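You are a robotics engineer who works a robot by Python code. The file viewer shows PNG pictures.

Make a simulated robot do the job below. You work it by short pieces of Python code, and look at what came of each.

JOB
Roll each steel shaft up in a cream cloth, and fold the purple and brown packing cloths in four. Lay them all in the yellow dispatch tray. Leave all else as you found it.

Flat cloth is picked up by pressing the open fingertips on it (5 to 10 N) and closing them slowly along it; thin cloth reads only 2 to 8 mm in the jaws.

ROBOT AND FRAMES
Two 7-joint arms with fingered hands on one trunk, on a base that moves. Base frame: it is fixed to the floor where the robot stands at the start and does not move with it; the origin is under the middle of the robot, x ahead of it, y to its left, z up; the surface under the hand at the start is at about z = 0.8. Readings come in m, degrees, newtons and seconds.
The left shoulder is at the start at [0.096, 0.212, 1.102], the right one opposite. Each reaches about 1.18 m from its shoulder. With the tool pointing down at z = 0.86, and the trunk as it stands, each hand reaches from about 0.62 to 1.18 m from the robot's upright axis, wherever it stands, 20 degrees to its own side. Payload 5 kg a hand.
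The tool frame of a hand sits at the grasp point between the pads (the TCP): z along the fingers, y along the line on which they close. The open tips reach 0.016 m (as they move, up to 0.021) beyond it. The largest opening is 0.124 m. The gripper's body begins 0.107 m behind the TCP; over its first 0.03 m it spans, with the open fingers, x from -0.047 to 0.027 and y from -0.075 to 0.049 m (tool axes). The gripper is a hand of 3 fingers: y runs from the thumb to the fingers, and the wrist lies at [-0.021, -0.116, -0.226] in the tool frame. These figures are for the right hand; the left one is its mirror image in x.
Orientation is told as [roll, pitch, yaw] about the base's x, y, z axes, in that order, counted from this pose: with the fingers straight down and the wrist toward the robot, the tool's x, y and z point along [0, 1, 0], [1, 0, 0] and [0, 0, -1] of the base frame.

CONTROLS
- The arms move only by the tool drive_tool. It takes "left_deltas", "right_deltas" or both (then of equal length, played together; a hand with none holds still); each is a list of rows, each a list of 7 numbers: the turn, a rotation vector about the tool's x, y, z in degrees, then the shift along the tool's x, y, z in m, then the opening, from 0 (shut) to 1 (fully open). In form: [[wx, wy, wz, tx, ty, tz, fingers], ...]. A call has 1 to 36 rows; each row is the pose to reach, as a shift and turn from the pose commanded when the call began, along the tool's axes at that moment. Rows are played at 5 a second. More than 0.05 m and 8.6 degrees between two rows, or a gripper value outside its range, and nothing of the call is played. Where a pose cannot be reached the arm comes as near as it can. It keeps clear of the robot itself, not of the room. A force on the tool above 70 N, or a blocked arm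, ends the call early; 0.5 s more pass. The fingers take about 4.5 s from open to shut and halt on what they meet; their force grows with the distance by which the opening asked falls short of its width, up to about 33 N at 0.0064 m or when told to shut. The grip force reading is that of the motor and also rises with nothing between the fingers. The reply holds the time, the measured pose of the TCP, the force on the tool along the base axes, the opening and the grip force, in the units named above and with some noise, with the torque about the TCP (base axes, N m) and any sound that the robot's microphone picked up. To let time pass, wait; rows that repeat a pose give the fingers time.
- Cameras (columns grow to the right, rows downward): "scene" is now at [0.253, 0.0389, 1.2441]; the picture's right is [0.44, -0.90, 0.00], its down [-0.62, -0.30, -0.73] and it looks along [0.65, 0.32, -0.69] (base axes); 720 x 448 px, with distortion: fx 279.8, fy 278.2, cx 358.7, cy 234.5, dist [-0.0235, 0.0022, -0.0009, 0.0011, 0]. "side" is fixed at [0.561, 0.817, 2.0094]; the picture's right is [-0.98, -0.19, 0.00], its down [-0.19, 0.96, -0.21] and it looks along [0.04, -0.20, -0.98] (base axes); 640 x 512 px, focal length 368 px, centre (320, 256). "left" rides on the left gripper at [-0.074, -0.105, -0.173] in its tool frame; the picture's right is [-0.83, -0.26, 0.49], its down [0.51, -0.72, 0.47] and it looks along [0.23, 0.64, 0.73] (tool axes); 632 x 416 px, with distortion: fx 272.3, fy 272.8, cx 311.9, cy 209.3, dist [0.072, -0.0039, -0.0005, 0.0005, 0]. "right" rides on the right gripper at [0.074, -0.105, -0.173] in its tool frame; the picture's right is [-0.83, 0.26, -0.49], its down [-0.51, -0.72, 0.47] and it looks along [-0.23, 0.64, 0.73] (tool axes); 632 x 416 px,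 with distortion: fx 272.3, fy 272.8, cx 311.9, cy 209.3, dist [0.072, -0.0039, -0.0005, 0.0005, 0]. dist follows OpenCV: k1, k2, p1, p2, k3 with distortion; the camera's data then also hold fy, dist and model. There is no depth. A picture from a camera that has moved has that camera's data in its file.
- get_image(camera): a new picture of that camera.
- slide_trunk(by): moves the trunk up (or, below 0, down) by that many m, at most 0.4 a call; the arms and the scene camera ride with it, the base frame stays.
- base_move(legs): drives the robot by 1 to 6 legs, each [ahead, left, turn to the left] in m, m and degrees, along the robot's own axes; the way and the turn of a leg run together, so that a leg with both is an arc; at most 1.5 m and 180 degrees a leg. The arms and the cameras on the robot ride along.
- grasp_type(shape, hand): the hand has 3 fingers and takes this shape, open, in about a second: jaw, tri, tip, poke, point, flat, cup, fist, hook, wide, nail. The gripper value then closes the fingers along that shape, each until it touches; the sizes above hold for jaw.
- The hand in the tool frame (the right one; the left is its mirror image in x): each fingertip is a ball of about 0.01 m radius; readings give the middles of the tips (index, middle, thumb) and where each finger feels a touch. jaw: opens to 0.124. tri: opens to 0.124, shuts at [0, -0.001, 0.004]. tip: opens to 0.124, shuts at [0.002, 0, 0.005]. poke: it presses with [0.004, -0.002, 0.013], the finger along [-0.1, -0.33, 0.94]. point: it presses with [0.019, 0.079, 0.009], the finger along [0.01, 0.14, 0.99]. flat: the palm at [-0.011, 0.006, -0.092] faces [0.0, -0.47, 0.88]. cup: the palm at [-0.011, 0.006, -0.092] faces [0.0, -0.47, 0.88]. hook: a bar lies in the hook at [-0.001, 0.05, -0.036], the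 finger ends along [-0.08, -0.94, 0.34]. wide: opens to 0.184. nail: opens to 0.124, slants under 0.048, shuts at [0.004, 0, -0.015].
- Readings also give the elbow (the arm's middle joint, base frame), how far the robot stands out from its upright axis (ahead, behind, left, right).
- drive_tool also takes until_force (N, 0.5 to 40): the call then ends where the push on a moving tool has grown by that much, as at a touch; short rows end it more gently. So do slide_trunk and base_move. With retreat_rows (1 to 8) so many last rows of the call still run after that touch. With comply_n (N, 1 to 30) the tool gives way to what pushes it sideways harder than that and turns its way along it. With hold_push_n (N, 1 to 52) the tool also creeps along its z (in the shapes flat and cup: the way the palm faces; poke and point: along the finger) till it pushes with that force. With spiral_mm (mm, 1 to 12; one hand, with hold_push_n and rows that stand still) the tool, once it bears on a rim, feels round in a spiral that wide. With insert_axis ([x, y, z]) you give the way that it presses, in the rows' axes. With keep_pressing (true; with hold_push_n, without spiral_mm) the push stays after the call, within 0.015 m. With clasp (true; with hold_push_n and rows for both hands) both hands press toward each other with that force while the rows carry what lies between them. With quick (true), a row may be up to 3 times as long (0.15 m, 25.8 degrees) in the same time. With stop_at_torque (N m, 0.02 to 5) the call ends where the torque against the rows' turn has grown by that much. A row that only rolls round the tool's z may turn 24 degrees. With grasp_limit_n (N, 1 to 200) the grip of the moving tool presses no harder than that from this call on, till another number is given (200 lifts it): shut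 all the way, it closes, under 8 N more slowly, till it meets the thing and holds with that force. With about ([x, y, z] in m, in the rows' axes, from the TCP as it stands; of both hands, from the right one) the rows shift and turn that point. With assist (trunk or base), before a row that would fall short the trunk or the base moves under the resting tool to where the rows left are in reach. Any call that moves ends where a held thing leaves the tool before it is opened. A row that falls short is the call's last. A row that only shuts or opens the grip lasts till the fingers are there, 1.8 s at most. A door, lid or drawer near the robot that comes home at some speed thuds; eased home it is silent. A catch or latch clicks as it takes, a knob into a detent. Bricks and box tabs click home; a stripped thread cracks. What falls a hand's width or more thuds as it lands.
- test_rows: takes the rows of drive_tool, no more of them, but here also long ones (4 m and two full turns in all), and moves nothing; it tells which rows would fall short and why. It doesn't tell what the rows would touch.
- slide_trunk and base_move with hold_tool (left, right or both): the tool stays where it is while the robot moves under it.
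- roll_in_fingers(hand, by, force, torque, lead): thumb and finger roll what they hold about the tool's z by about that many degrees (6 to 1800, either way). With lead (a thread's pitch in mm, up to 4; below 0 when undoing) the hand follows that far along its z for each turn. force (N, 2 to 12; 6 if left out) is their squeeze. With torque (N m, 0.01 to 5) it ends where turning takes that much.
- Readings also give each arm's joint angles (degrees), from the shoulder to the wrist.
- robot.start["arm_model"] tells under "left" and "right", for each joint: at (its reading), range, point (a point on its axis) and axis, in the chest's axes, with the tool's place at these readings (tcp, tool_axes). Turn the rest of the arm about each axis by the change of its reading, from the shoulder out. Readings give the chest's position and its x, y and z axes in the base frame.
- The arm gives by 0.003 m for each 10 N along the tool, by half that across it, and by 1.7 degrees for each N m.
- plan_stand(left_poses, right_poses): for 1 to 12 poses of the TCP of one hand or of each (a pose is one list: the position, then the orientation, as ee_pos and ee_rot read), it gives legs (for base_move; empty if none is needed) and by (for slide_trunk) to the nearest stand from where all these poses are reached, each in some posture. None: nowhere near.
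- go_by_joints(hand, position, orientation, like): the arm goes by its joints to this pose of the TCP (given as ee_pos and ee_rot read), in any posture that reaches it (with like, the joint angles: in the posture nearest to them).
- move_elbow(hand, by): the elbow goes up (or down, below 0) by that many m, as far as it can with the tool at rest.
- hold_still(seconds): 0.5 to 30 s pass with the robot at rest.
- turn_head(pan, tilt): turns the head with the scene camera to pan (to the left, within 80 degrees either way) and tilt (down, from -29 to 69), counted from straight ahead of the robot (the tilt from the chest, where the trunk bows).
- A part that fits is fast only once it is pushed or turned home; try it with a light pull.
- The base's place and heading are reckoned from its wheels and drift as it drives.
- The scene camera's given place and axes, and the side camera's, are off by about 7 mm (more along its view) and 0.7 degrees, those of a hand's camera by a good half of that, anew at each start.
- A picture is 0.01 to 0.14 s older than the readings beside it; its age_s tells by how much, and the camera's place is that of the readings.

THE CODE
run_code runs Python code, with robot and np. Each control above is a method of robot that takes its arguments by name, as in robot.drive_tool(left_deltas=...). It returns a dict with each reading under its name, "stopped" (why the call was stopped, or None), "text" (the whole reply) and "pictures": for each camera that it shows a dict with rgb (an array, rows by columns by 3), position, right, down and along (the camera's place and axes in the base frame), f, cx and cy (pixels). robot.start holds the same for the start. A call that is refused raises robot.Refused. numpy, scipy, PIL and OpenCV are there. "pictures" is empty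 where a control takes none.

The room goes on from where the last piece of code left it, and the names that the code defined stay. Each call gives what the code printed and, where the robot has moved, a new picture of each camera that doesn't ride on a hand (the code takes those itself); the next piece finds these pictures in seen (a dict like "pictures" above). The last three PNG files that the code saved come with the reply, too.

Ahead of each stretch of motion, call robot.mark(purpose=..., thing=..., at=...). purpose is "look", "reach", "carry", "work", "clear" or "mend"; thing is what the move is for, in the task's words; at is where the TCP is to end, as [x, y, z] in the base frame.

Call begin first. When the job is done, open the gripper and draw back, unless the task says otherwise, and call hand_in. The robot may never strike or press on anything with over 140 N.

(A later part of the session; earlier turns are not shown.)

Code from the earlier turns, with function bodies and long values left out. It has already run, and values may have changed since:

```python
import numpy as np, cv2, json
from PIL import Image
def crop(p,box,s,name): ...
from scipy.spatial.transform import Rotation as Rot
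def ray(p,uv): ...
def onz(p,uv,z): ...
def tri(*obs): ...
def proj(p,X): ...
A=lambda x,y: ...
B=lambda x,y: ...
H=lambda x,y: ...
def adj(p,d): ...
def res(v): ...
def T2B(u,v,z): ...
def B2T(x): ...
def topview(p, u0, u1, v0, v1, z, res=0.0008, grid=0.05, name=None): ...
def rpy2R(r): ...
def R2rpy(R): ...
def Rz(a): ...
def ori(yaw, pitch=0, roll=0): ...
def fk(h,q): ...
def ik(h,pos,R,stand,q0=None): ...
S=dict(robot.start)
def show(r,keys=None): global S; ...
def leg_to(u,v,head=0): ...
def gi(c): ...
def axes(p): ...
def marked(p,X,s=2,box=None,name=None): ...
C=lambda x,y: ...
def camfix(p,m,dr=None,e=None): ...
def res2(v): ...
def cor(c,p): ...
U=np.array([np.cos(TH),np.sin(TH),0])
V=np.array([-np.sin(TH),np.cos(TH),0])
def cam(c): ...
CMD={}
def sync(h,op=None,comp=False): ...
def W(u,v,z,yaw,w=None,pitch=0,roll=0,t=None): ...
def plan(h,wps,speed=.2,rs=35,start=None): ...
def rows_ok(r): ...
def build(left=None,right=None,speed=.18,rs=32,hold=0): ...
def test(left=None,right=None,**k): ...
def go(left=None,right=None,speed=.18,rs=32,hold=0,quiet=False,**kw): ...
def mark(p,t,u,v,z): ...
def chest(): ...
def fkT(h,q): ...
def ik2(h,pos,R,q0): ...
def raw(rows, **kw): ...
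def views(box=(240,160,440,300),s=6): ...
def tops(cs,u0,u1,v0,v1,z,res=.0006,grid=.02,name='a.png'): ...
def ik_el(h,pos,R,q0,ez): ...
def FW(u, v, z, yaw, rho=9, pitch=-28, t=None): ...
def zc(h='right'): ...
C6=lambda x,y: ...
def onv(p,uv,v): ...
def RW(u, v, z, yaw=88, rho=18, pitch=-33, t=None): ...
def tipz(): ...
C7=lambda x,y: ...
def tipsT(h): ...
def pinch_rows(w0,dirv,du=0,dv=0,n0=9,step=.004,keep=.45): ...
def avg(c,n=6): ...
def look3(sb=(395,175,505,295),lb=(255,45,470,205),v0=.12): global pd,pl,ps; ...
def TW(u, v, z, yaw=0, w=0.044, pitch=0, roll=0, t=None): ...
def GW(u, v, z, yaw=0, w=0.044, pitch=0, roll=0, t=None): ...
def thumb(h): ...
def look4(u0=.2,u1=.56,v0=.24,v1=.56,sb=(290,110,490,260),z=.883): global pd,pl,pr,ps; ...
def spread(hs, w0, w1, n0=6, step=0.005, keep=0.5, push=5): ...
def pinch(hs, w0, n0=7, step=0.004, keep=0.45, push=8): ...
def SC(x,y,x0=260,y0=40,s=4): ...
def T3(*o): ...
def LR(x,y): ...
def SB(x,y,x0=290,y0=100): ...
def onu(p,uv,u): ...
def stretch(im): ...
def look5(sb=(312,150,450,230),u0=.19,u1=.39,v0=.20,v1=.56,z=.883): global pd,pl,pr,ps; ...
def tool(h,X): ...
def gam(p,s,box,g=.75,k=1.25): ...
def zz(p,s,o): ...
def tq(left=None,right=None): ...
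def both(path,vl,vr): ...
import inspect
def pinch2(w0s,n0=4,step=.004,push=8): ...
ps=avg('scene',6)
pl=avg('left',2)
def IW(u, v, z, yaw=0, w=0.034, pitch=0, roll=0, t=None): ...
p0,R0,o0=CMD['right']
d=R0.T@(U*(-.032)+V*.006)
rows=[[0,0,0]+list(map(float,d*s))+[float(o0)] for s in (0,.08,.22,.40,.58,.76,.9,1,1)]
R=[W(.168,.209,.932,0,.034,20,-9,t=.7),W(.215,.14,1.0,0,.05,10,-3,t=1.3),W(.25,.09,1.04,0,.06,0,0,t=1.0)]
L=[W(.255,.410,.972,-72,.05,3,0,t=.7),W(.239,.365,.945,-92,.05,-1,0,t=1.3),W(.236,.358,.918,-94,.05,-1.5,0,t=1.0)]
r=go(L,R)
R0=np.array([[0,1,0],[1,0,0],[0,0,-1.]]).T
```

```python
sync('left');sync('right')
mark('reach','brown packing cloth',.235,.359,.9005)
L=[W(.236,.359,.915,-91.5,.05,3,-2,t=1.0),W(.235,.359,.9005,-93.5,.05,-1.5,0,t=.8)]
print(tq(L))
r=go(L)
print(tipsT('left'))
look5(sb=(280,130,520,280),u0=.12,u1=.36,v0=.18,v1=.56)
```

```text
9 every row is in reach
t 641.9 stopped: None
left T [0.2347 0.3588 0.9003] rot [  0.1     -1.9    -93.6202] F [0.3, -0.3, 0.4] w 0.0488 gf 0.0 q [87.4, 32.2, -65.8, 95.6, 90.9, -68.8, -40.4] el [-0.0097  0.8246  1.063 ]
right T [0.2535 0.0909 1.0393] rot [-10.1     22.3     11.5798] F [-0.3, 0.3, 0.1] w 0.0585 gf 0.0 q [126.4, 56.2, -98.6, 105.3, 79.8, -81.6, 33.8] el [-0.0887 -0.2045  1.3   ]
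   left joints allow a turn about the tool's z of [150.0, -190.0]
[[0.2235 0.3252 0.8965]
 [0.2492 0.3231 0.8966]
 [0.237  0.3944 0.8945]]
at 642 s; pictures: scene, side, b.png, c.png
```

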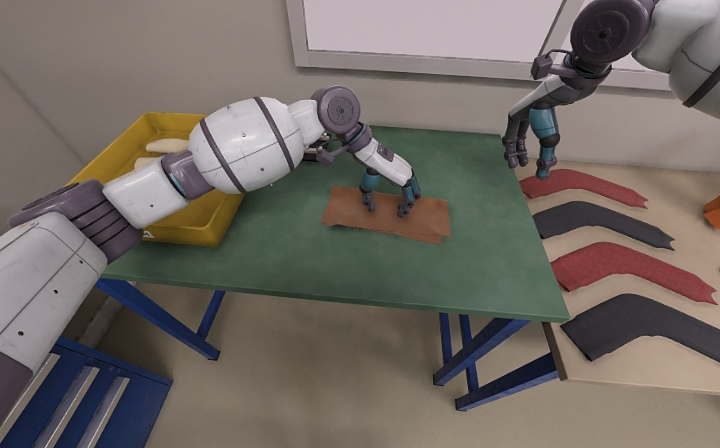

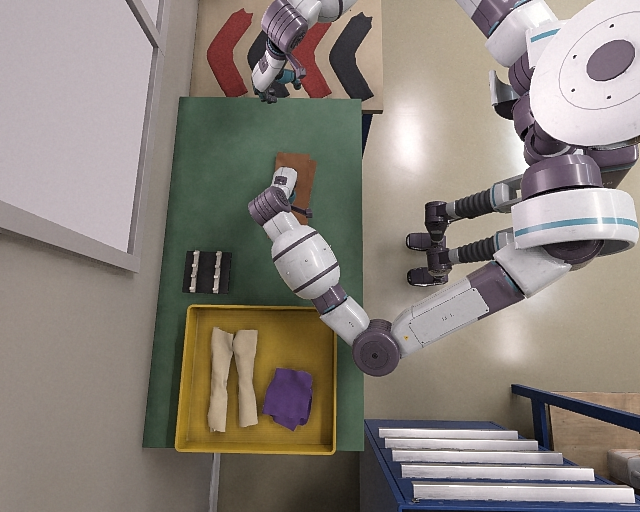

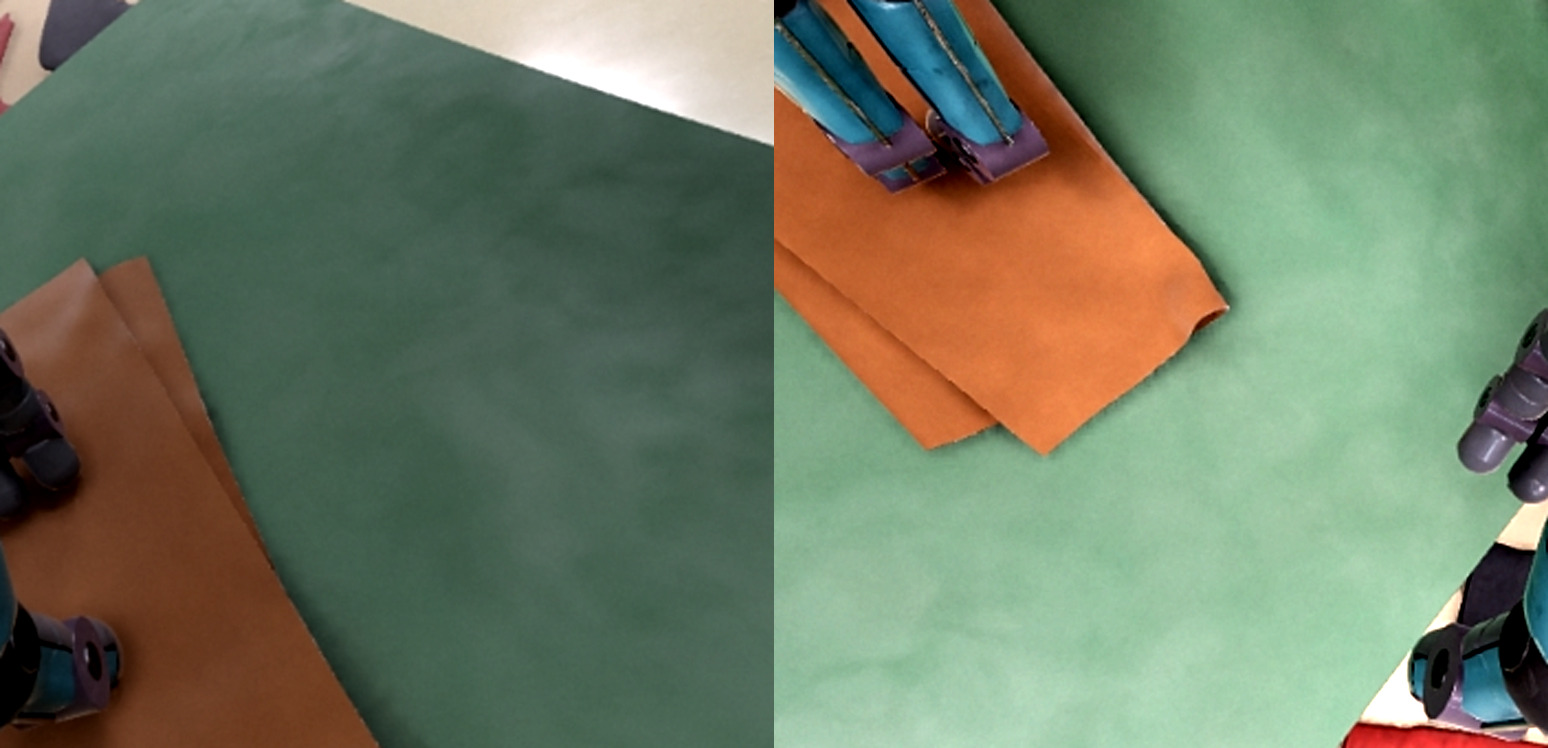

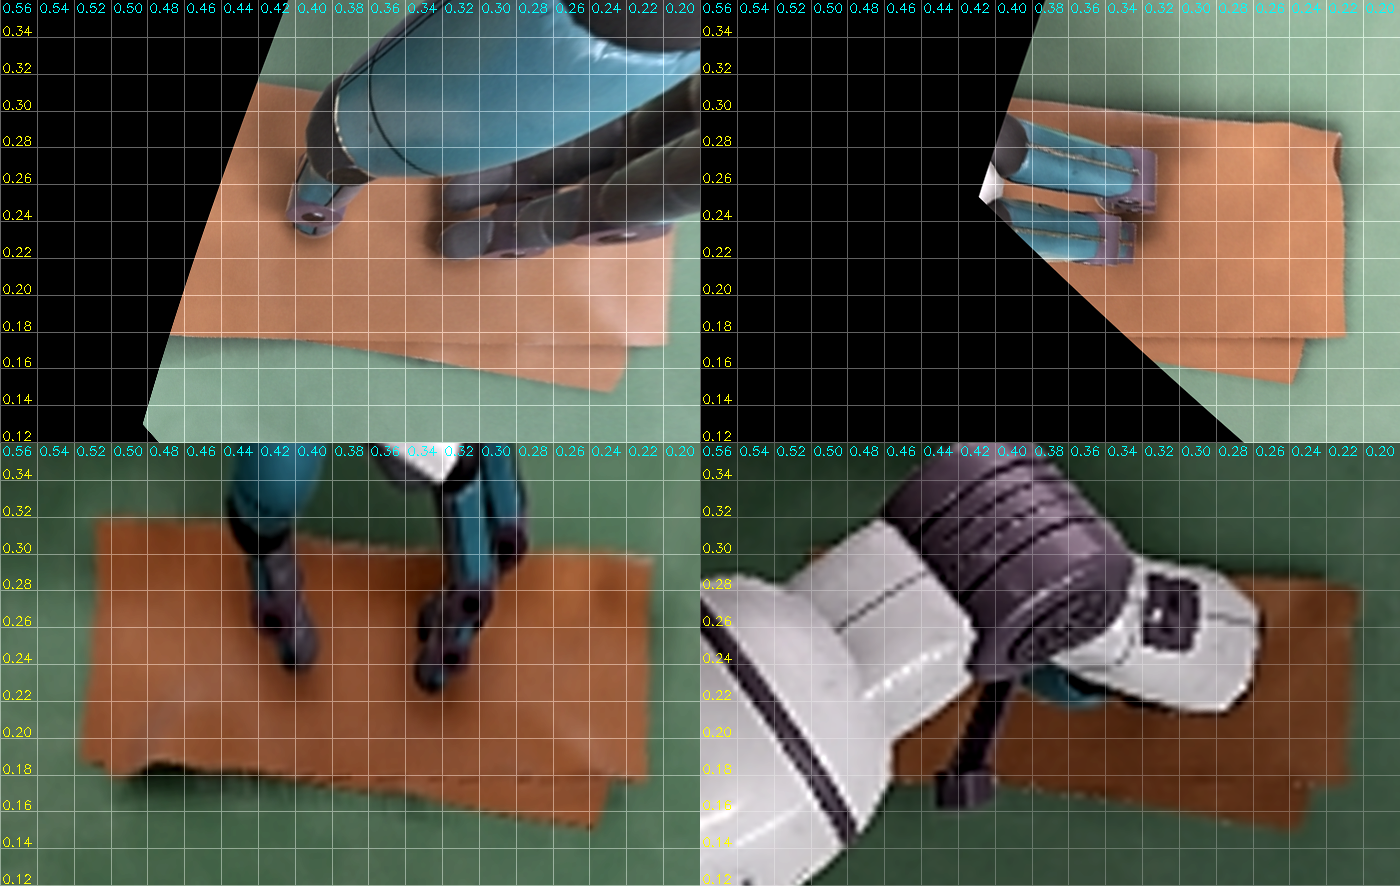

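```python
r=pinch(['left'],.05,n0=6,keep=0,push=9)
print(tipsT('left'))
look5(sb=(280,130,520,280),u0=.12,u1=.36,v0=.18,v1=.56)
```

```text
t 647.1 stopped: None
left T [0.2348 0.3574 0.896 ] rot [  0.1     -2.2    -93.5202] F [2.3, -1.1, 9.0] w 0.005 gf 32.6 q [86.9, 32.1, -65.6, 95.3, 90.8, -68.5, -40.7] el [-0.0108  0.8229  1.06  ]
right T [0.2528 0.0911 1.04  ] rot [-10.1     22.2     11.5798] F [0.2, 0.2, 0.2] w 0.0585 gf 0.0 q [126.4, 56.2, -98.6, 105.3, 79.8, -81.6, 33.8] el [-0.0887 -0.2045  1.3   ]
   left_mean force [0.67, -0.45, 7.99]
   right_mean force [0.21, 0.26, 0.17]
   left joints allow a turn about the tool's z of [140.0, -190.0]
[[0.2223 0.3507 0.8932]
 [0.2494 0.3492 0.8938]
 [0.2357 0.3558 0.8978]]
at 647 s; pictures: scene, side, b.png, c.png
```

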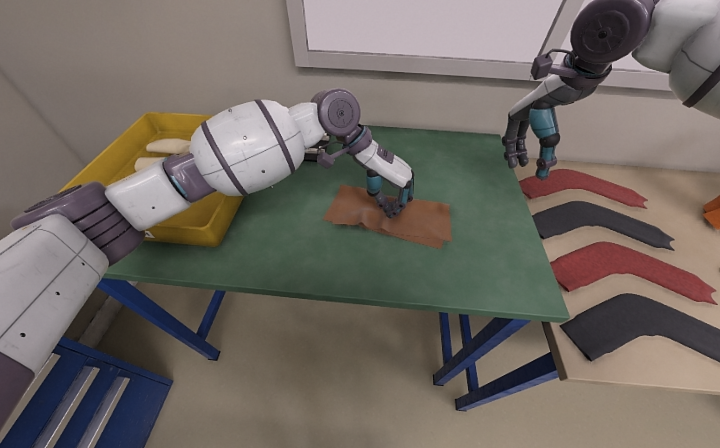

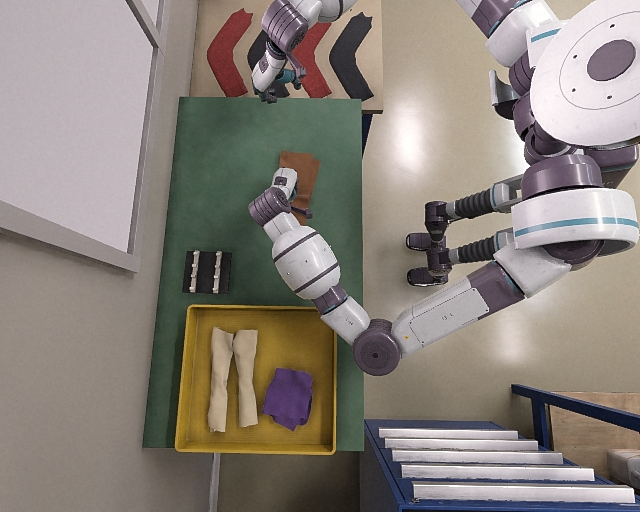

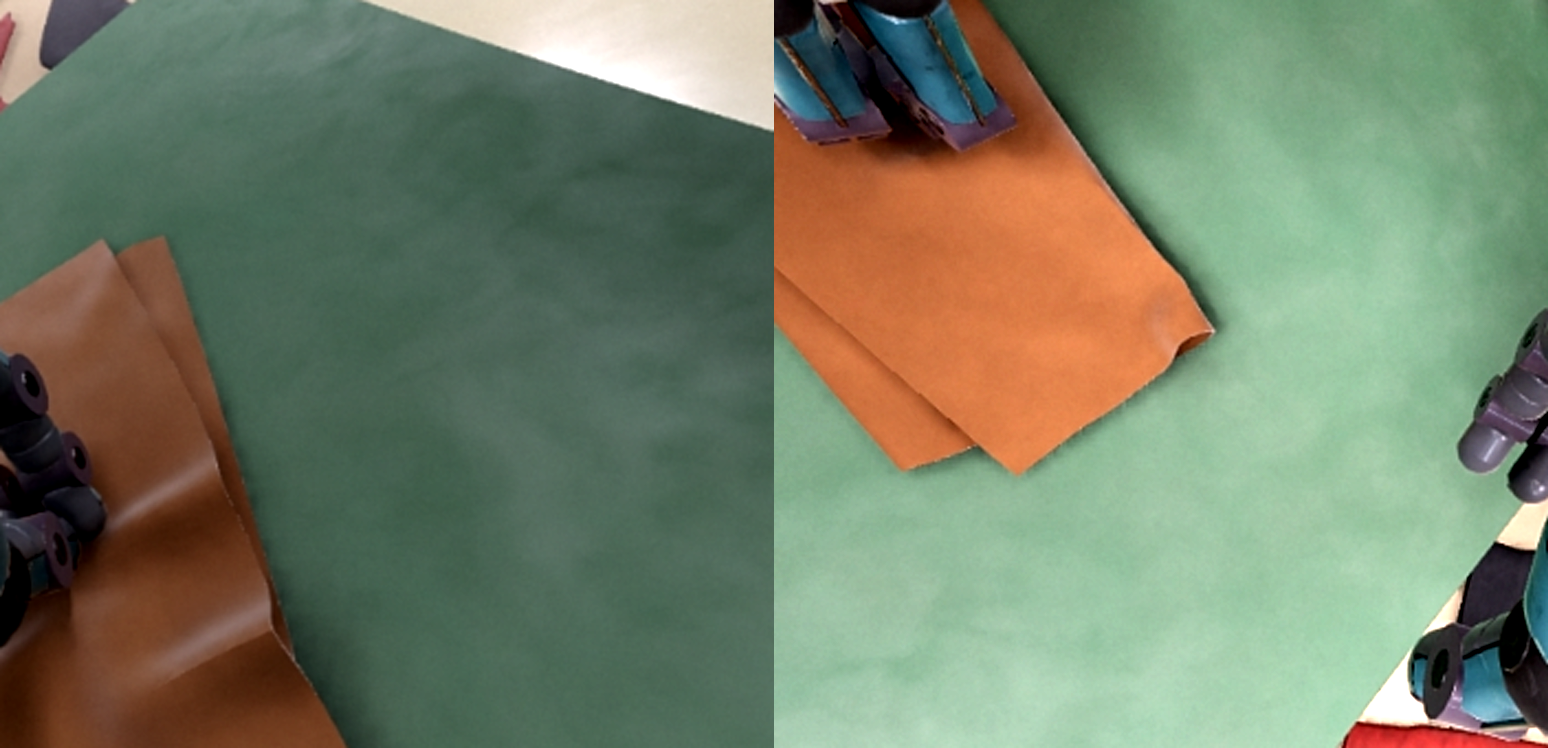

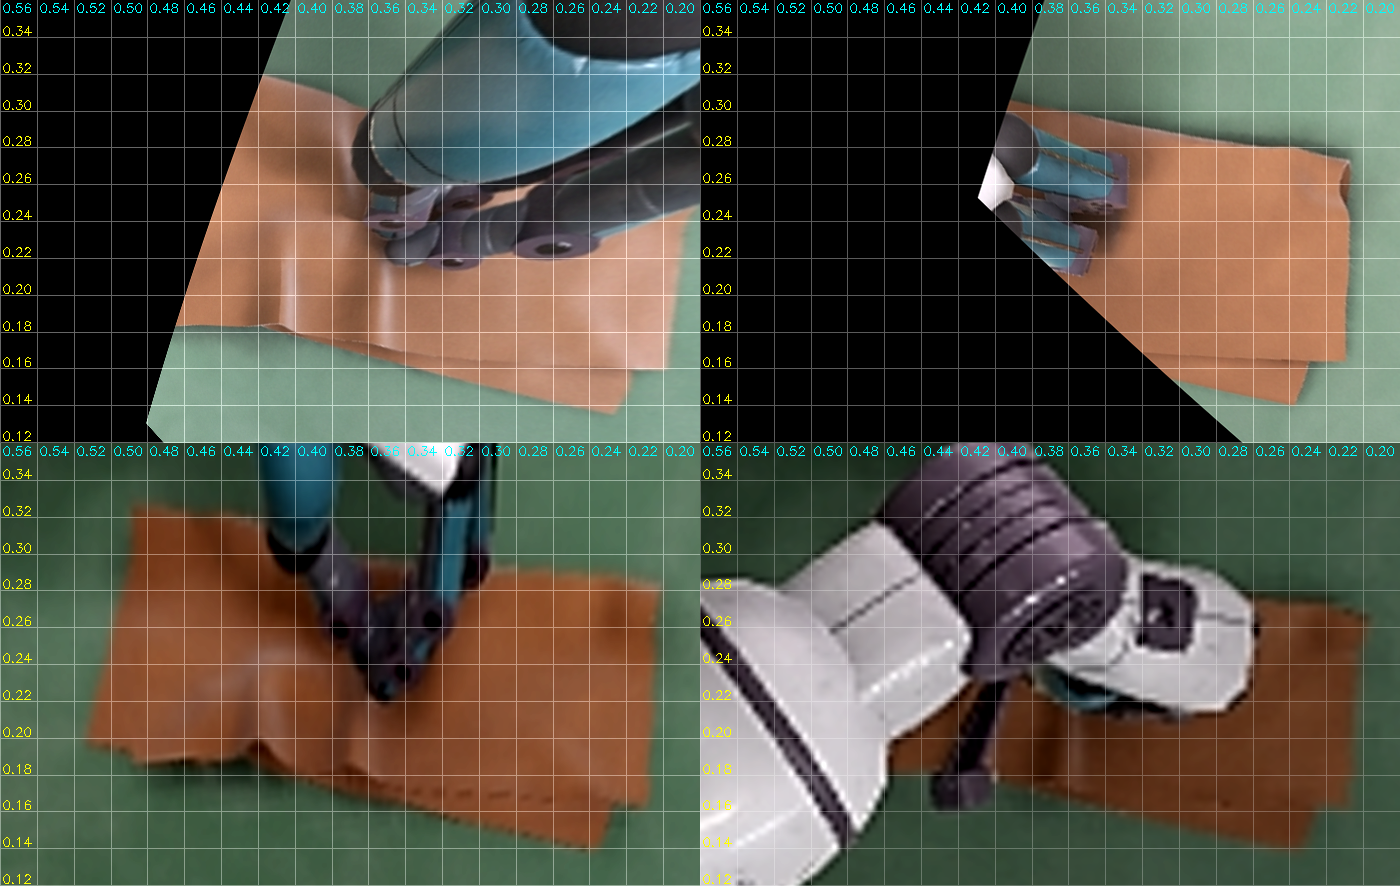

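```python
Image.fromarray(stretch(gam(pl,6,(200,190,420,380),.6,1.4))).save('a.png')
Image.fromarray(stretch(gam(ps,12,(335,170,435,245),.7,1.3))).save('b.png')
print(S['left_fingertips'],S.get('left_touch'))
```

```text
[[-0.0121, 0.0073, 0.0031], [0.015, 0.0072, 0.0025], [0.001, 0.0016, -0.0017]] [None, None, [-0.0045, -0.039, 0.0165]]
at 647 s; pictures: a.png, b.png
```

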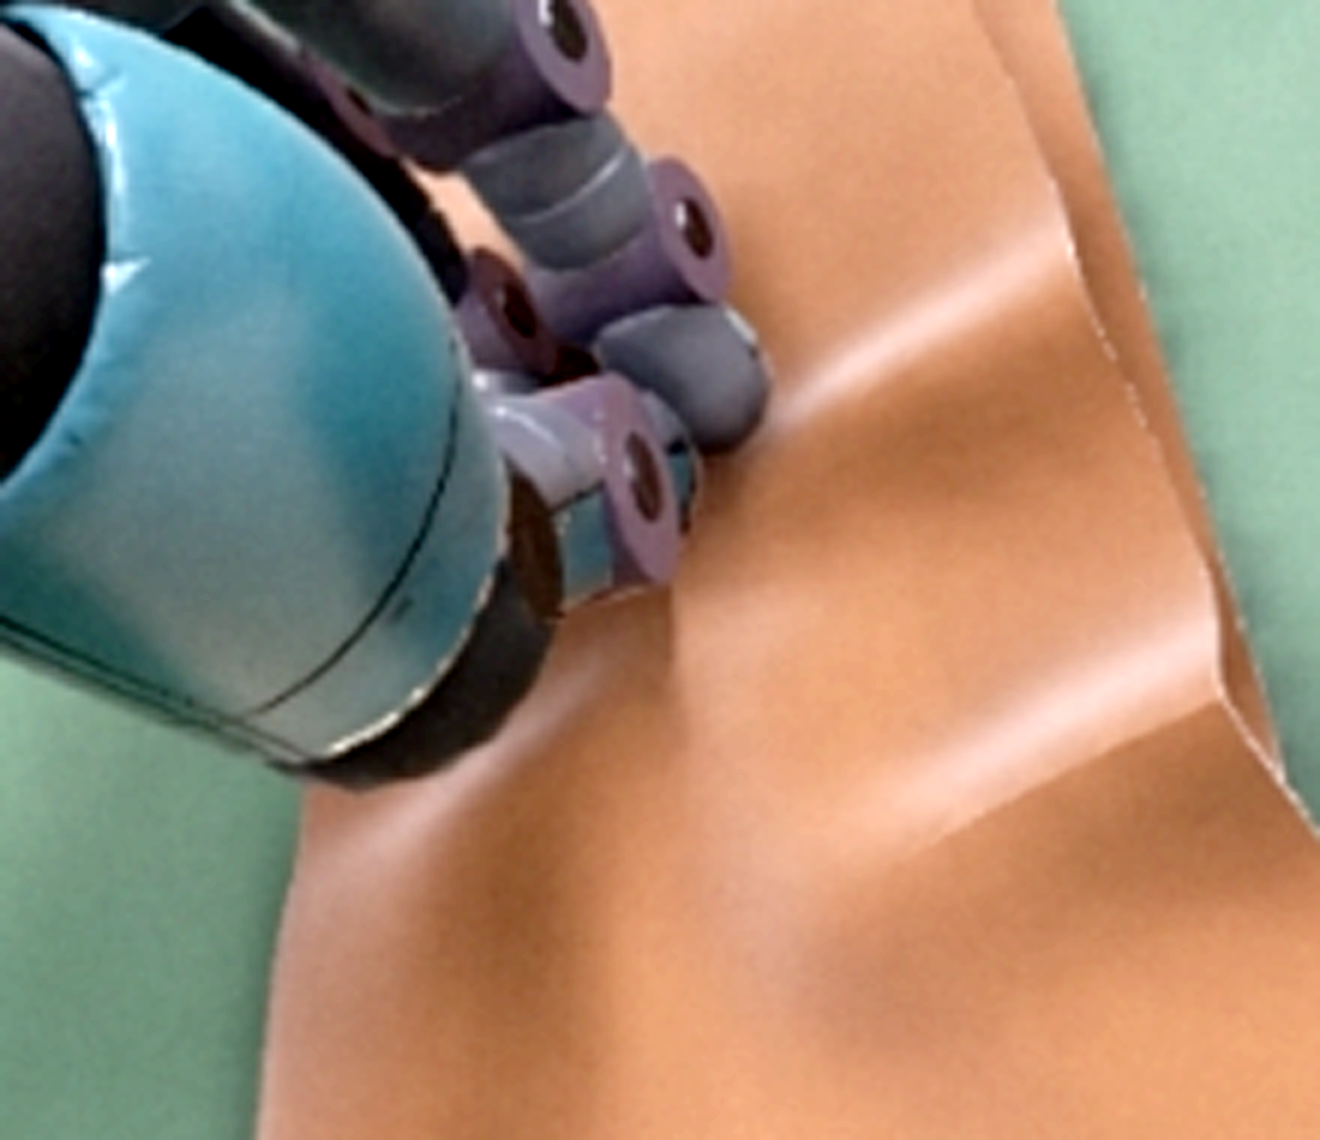

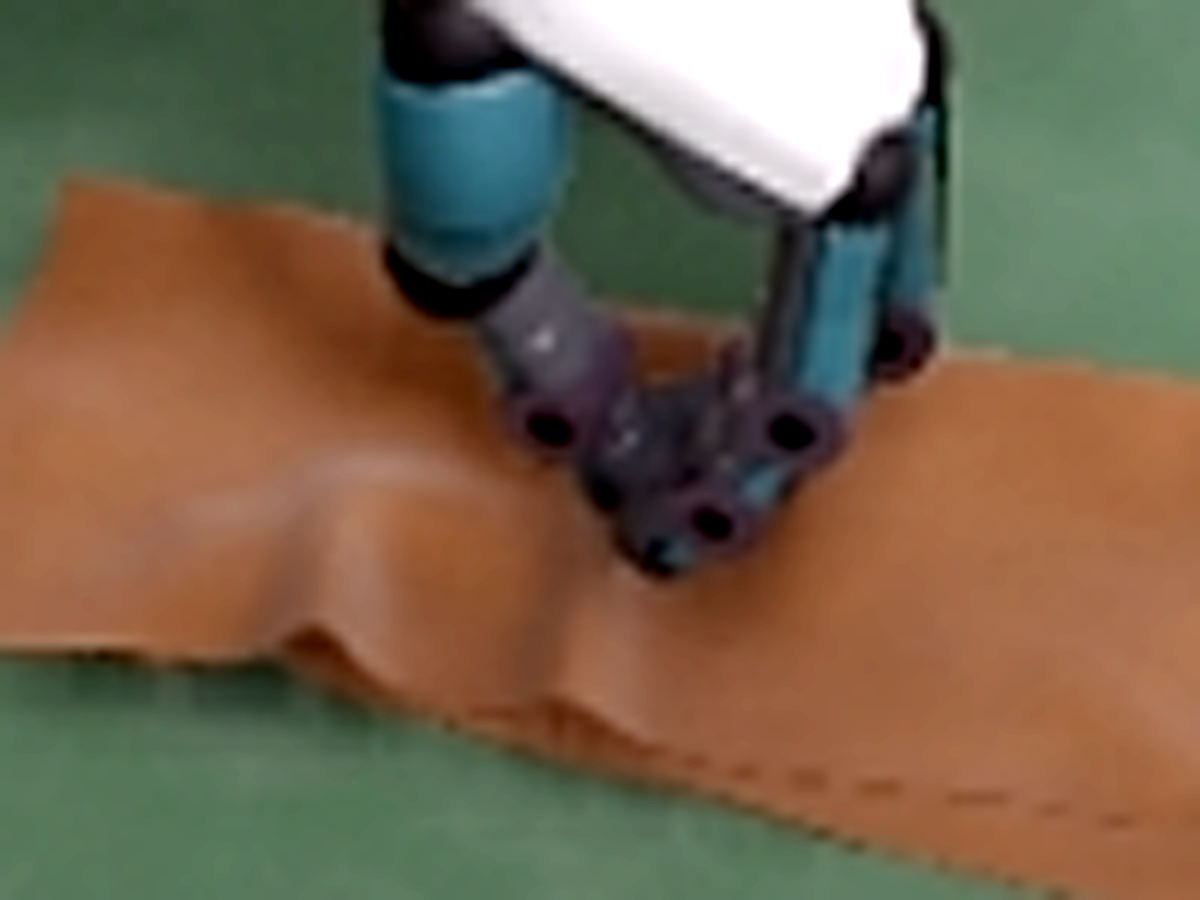

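```python
mark('mend','brown packing cloth',.230,.357,.899)
L=[W(.234,.357,.909,-94,.012,-1,0,t=.6),W(.231,.357,.911,-96,.058,0,0,t=1.8),W(.230,.357,.902,-96,.06,0,0,t=.7)]
r=go(L,hold=1)
print(tipsT('left'),[k for k in S if 'torque' in k],S.get('left_ft_torque'),S['left_ft_force'])
tq0=np.array(S['left_ft_torque']);f0=np.array(S['left_ft_force'])
look5(sb=(280,130,520,280),u0=.12,u1=.36,v0=.18,v1=.56)
```

```text
t 651.3 stopped: None
left T [0.2297 0.3578 0.9003] rot [ -0.2     -0.3    -96.3202] F [0.7, -0.7, -0.1] w 0.059 gf 0.1 q [87.9, 31.3, -66.0, 95.2, 91.1, -71.3, -41.9] el [-0.0047  0.8174  1.0642]
right T [0.2533 0.0911 1.0397] rot [-10.1     22.2     11.5798] F [0.2, 0.3, 0.1] w 0.0585 gf 0.0 q [126.4, 56.2, -98.6, 105.3, 79.8, -81.6, 33.8] el [-0.0887 -0.2045  1.3   ]
   left joints allow a turn about the tool's z of [140.0, -190.0]
[[0.2166 0.3196 0.8954]
 [0.2415 0.3167 0.8958]
 [0.2344 0.3986 0.8965]] ['left_ft_torque', 'right_ft_torque'] [0.09, 0.11, -0.08] [0.7, -0.7, -0.1]
at 651 s; pictures: scene, side, b.png, c.png
```

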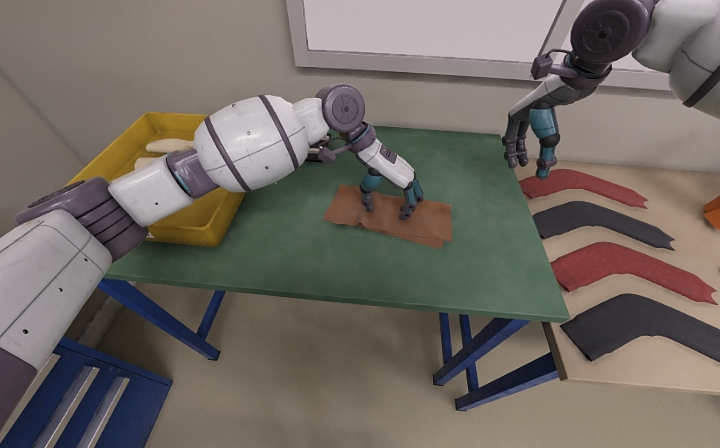

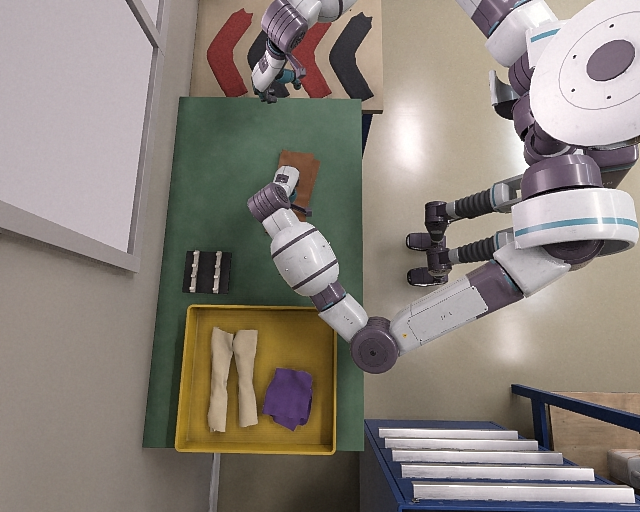

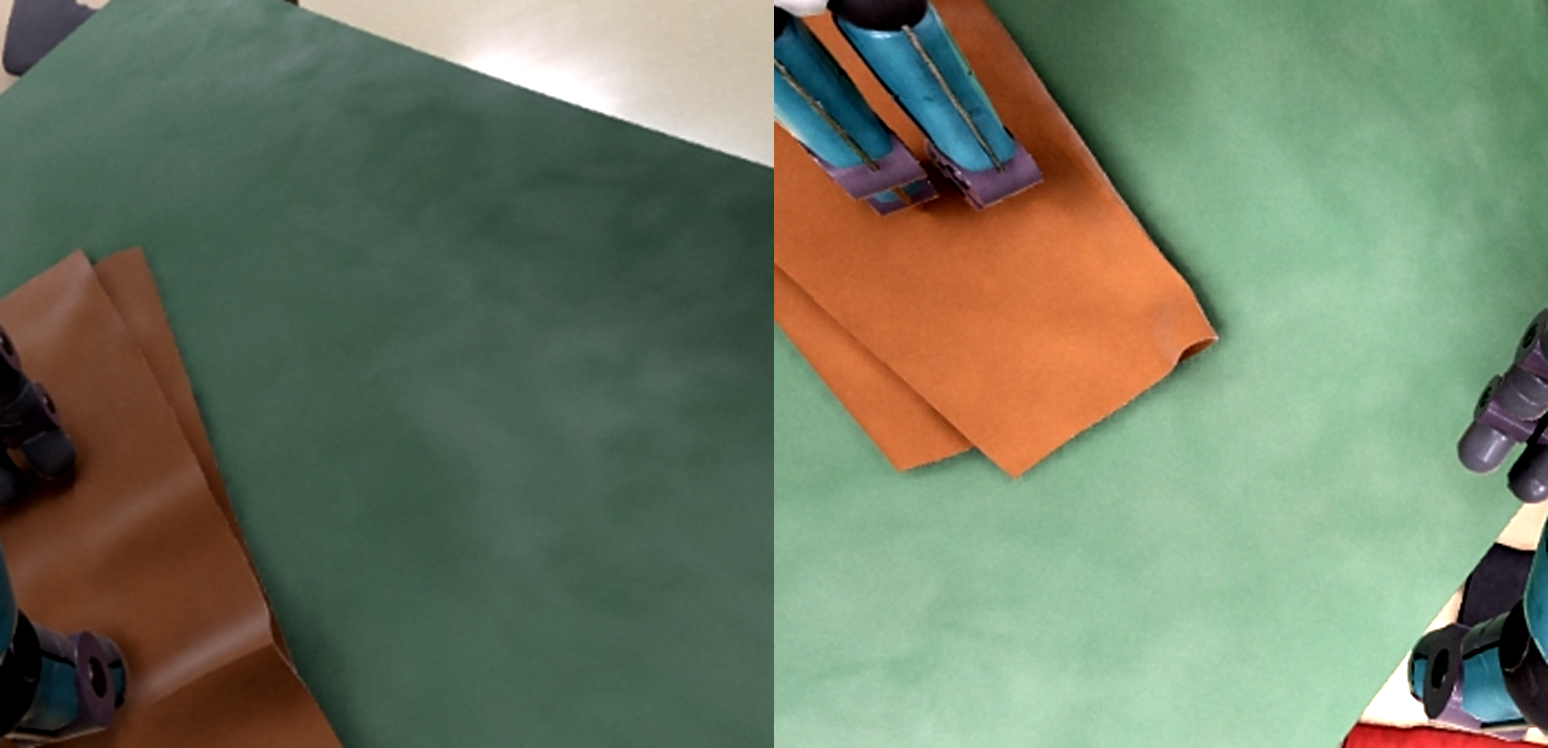

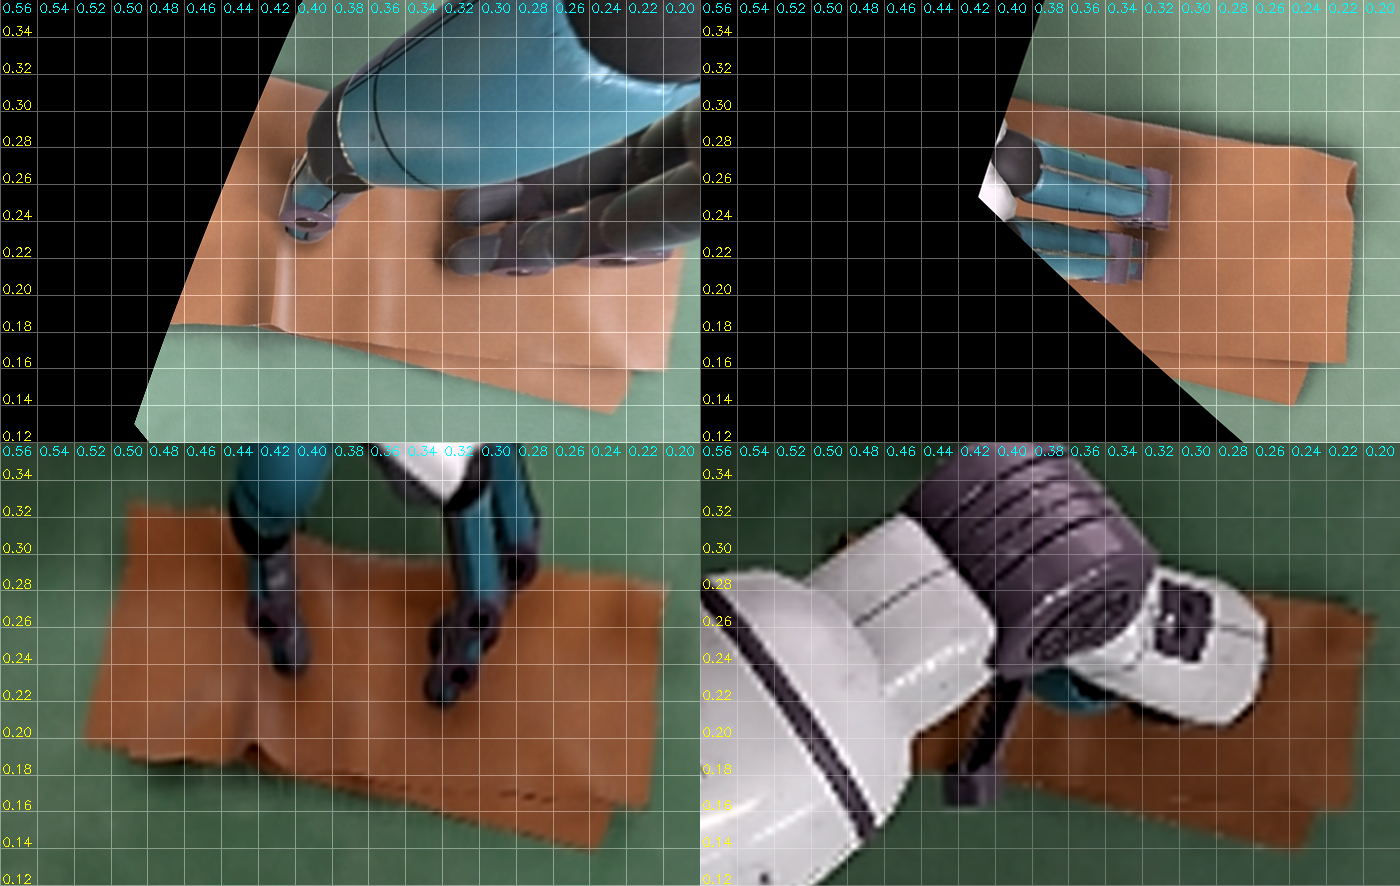

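```python
o_=CMD['left'][2]
r=robot.drive_tool(left_deltas=[[0.]*6+[float(o_)]]*7,hold_push_n=9);show(r)
Rk=CMD['left'][1];sync('left',comp=True);CMD['left'][1]=Rk
dt=np.array(S['left_ft_torque'])-tq0;df=np.array(S['left_ft_force'])-f0
Rm=rpy2R(S['left_ee_rot'])
print('tool F',Rm.T@df,'tool T',Rm.T@dt,S.get('left_touch'),S['left_fingertips'])
print(tipsT('left'))
```

```text
t 653.3 stopped: None
left T [0.2301 0.3573 0.8983] rot [  0.1     -0.5    -96.3202] F [1.7, 0.4, 10.6] w 0.0596 gf 0.2 q [87.6, 31.3, -65.9, 95.1, 90.9, -71.0, -42.1] el [-0.0056  0.8177  1.062 ]
right T [0.2526 0.0912 1.0402] rot [-10.1     22.2     11.5798] F [0.2, 0.0, 0.3] w 0.0585 gf 0.2 q [126.4, 56.2, -98.6, 105.3, 79.8, -81.6, 33.8] el [-0.0887 -0.2045  1.3   ]
   left_mean force [0.62, -0.27, 7.98]
   right_mean force [0.21, 0.23, 0.14]
   left joints allow a turn about the tool's z of [140.0, -190.0]
tool F [  1.0894  -0.9379 -10.7067] tool T [-0.1249  0.0725 -0.0696] [None, None, [-0.0045, -0.039, 0.0165]] [[-0.0078, 0.0402, 0.0043], [0.0149, 0.0381, 0.0049], [-0.0003, -0.041, 0.0039]]
[[0.218  0.3182 0.8943]
 [0.2408 0.3177 0.8938]
 [0.2344 0.398  0.894 ]]
at 653 s; pictures: scene, side
```

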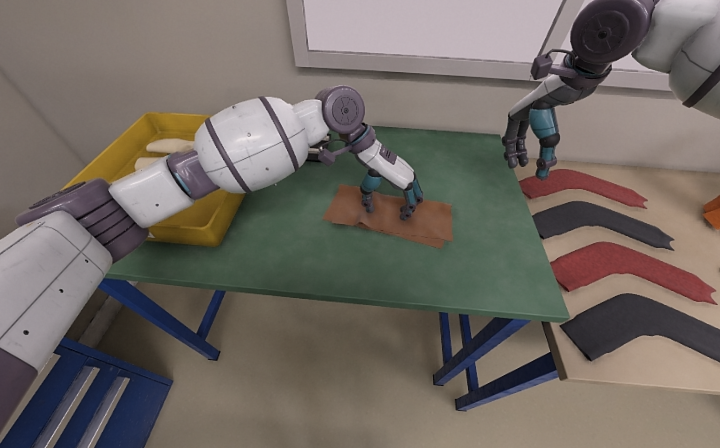

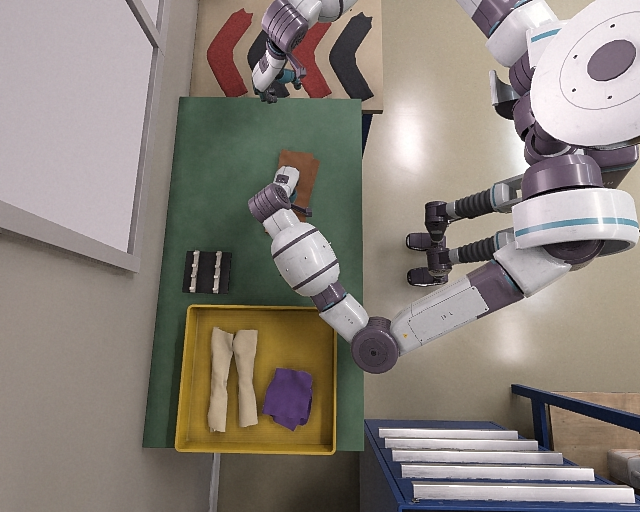

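```python
mark('reach','brown packing cloth',.230,.357,.897)
rv=np.degrees(Rot.from_matrix(CMD['left'][1].T@ori(-96,-.6,0)).as_rotvec());print(rv)
ws=[.06,.06,.056,.052,.048,.044,.040,.036,.032]
r=robot.drive_tool(left_deltas=[list(map(float,rv))+[0.,0.,0.,w/.124] for w in ws],hold_push_n=10);show(r)
sync('left',ws[-1]/.124,comp=True);CMD['left'][1]=ori(-96,-.6,0)
dt=np.array(S['left_ft_torque'])-tq0;df=np.array(S['left_ft_force'])-f0
Rm=rpy2R(S['left_ee_rot'])
print('tool F',Rm.T@df,'tool T',Rm.T@dt,r.get('left_touch'),S['left_fingertips'])
look5(sb=(280,130,520,280),u0=.12,u1=.36,v0=.18,v1=.56)
Image.fromarray(np.hstack([stretch(gam(pl,4,(200,190,420,380),.6,1.4)),stretch(gam(ps,10,(335,170,435,246),.7,1.3))])).save('b.png')
```

```text
[-0.6  0.  -0. ]
t 658.0 stopped: None
left T [0.2299 0.357  0.8965] rot [  0.3     -1.3    -96.2202] F [1.7, -0.5, 12.5] w 0.0193 gf 1.9 q [87.0, 31.5, -65.5, 95.2, 91.0, -70.4, -42.6] el [-0.0087  0.8194  1.0591]
right T [0.2524 0.091  1.0402] rot [-10.1     22.2     11.5798] F [0.1, 0.2, -0.1] w 0.0585 gf 0.0 q [126.4, 56.2, -98.6, 105.3, 79.8, -81.6, 33.8] el [-0.0887 -0.2045  1.3   ]
   left_mean force [0.56, -0.91, 8.54]
   right_mean force [0.13, 0.3, 0.0]
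   left joints allow a turn about the tool's z of [140.0, -190.0]
tool F [  1.0772   0.1544 -12.5943] tool T [-0.1514  0.0211 -0.0603] None [[-0.0073, 0.0164, 0.0037], [0.0159, 0.0191, 0.0045], [-0.0002, -0.012, 0.0011]]
at 658 s; pictures: scene, side, c.png, b.png
```

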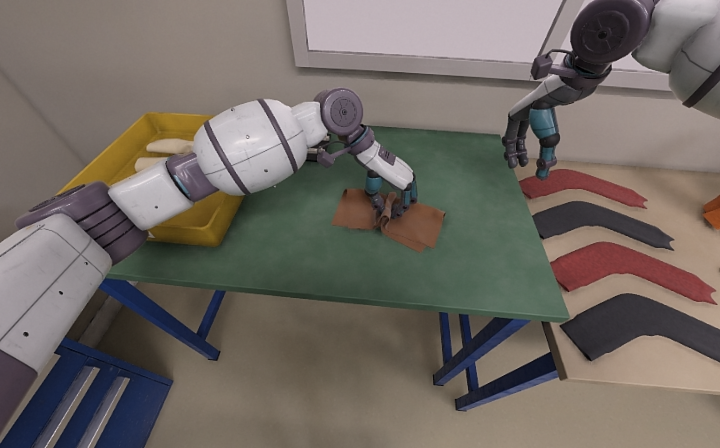

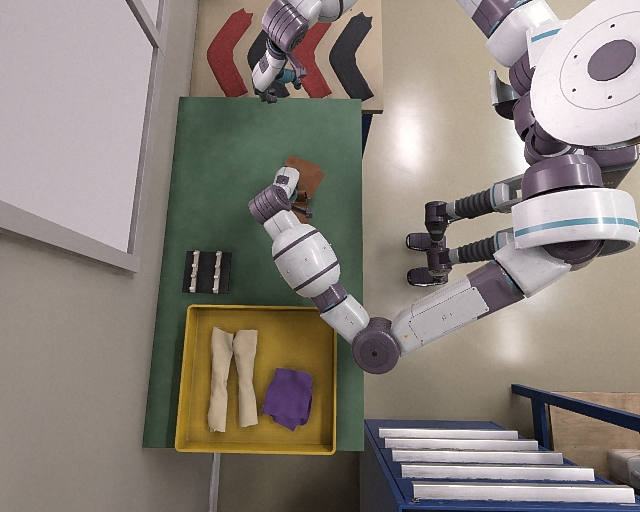

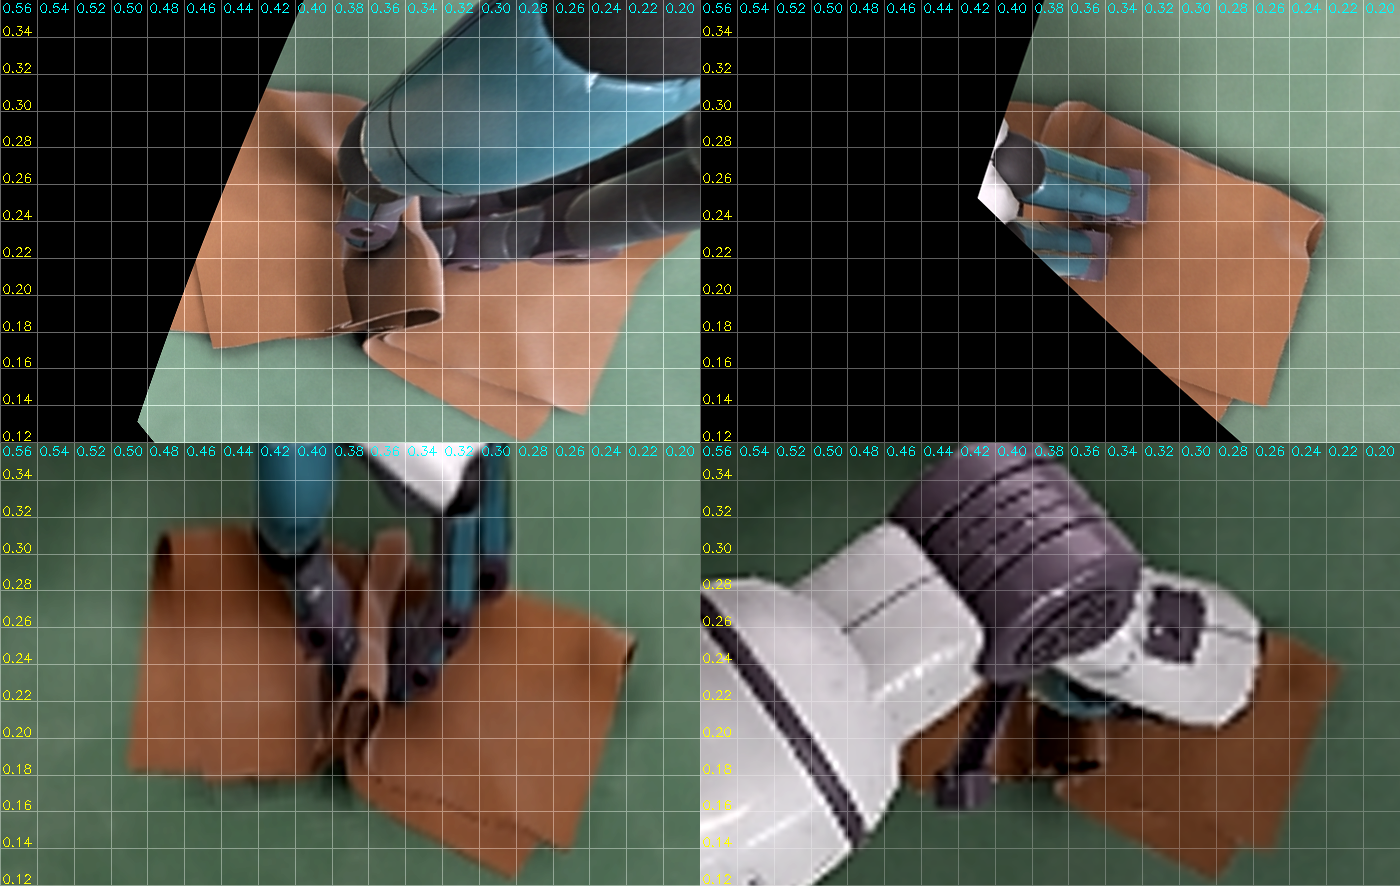

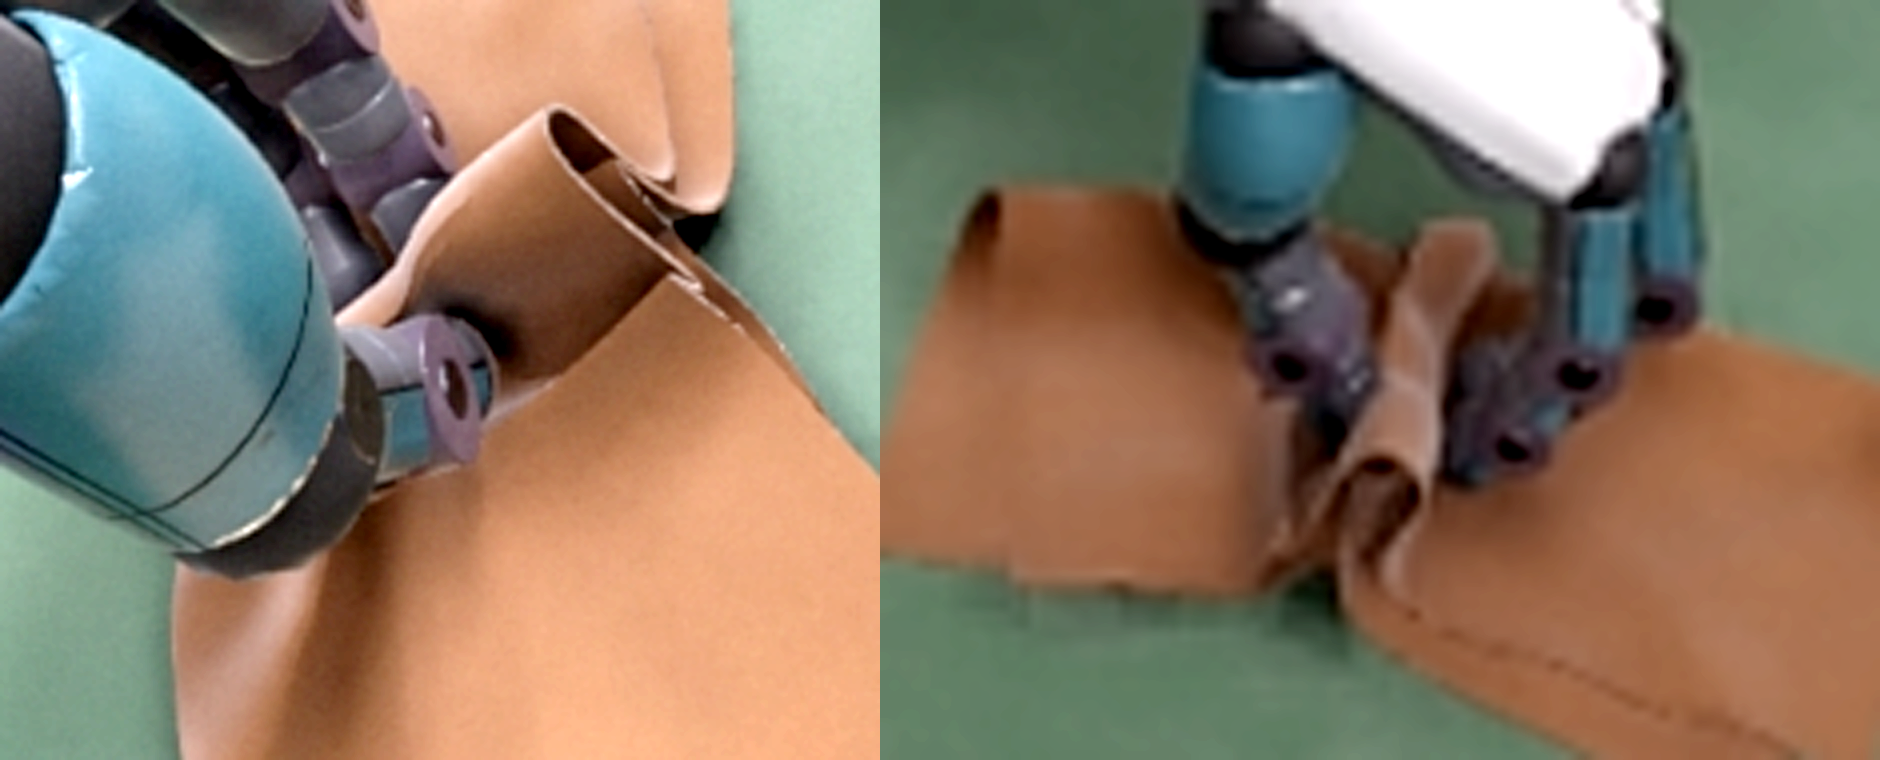

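```python
ws=[.015,.010,.005,0,0,0,0]
r=robot.drive_tool(left_deltas=[[0.]*6+[w/.124] for w in ws],hold_push_n=9);show(r)
Rk=CMD['left'][1];sync('left',0.,comp=True);CMD['left'][1]=Rk
print(r.get('left_touch'),S['left_fingertips'])
pl=avg('left',2);ps=avg('scene',6)
Image.fromarray(np.hstack([stretch(gam(pl,4,(200,190,420,380),.6,1.4)),stretch(gam(ps,10,(335,170,435,246),.7,1.3))])).save('b.png')
```

```text
t 660.1 stopped: None
left T [0.2292 0.3575 0.8975] rot [  0.2     -1.2    -96.3202] F [0.5, 0.7, 10.9] w 0.0079 gf 32.3 q [87.0, 31.5, -65.4, 95.2, 91.0, -70.6, -42.6] el [-0.0087  0.8194  1.0591]
right T [0.2523 0.0913 1.0404] rot [-10.1     22.2     11.5798] F [0.1, 0.4, 0.1] w 0.0585 gf 0.1 q [126.4, 56.2, -98.6, 105.3, 79.8, -81.6, 33.8] el [-0.0887 -0.2045  1.3   ]
   left_mean force [-0.03, -0.5, 9.36]
   right_mean force [0.11, 0.16, -0.23]
   left joints allow a turn about the tool's z of [140.0, -190.0]
None [[-0.007, 0.0136, 0.0038], [0.0148, 0.0111, 0.0037], [-0.0008, -0.0061, 0.0009]]
at 660 s; pictures: scene, side, b.png
```

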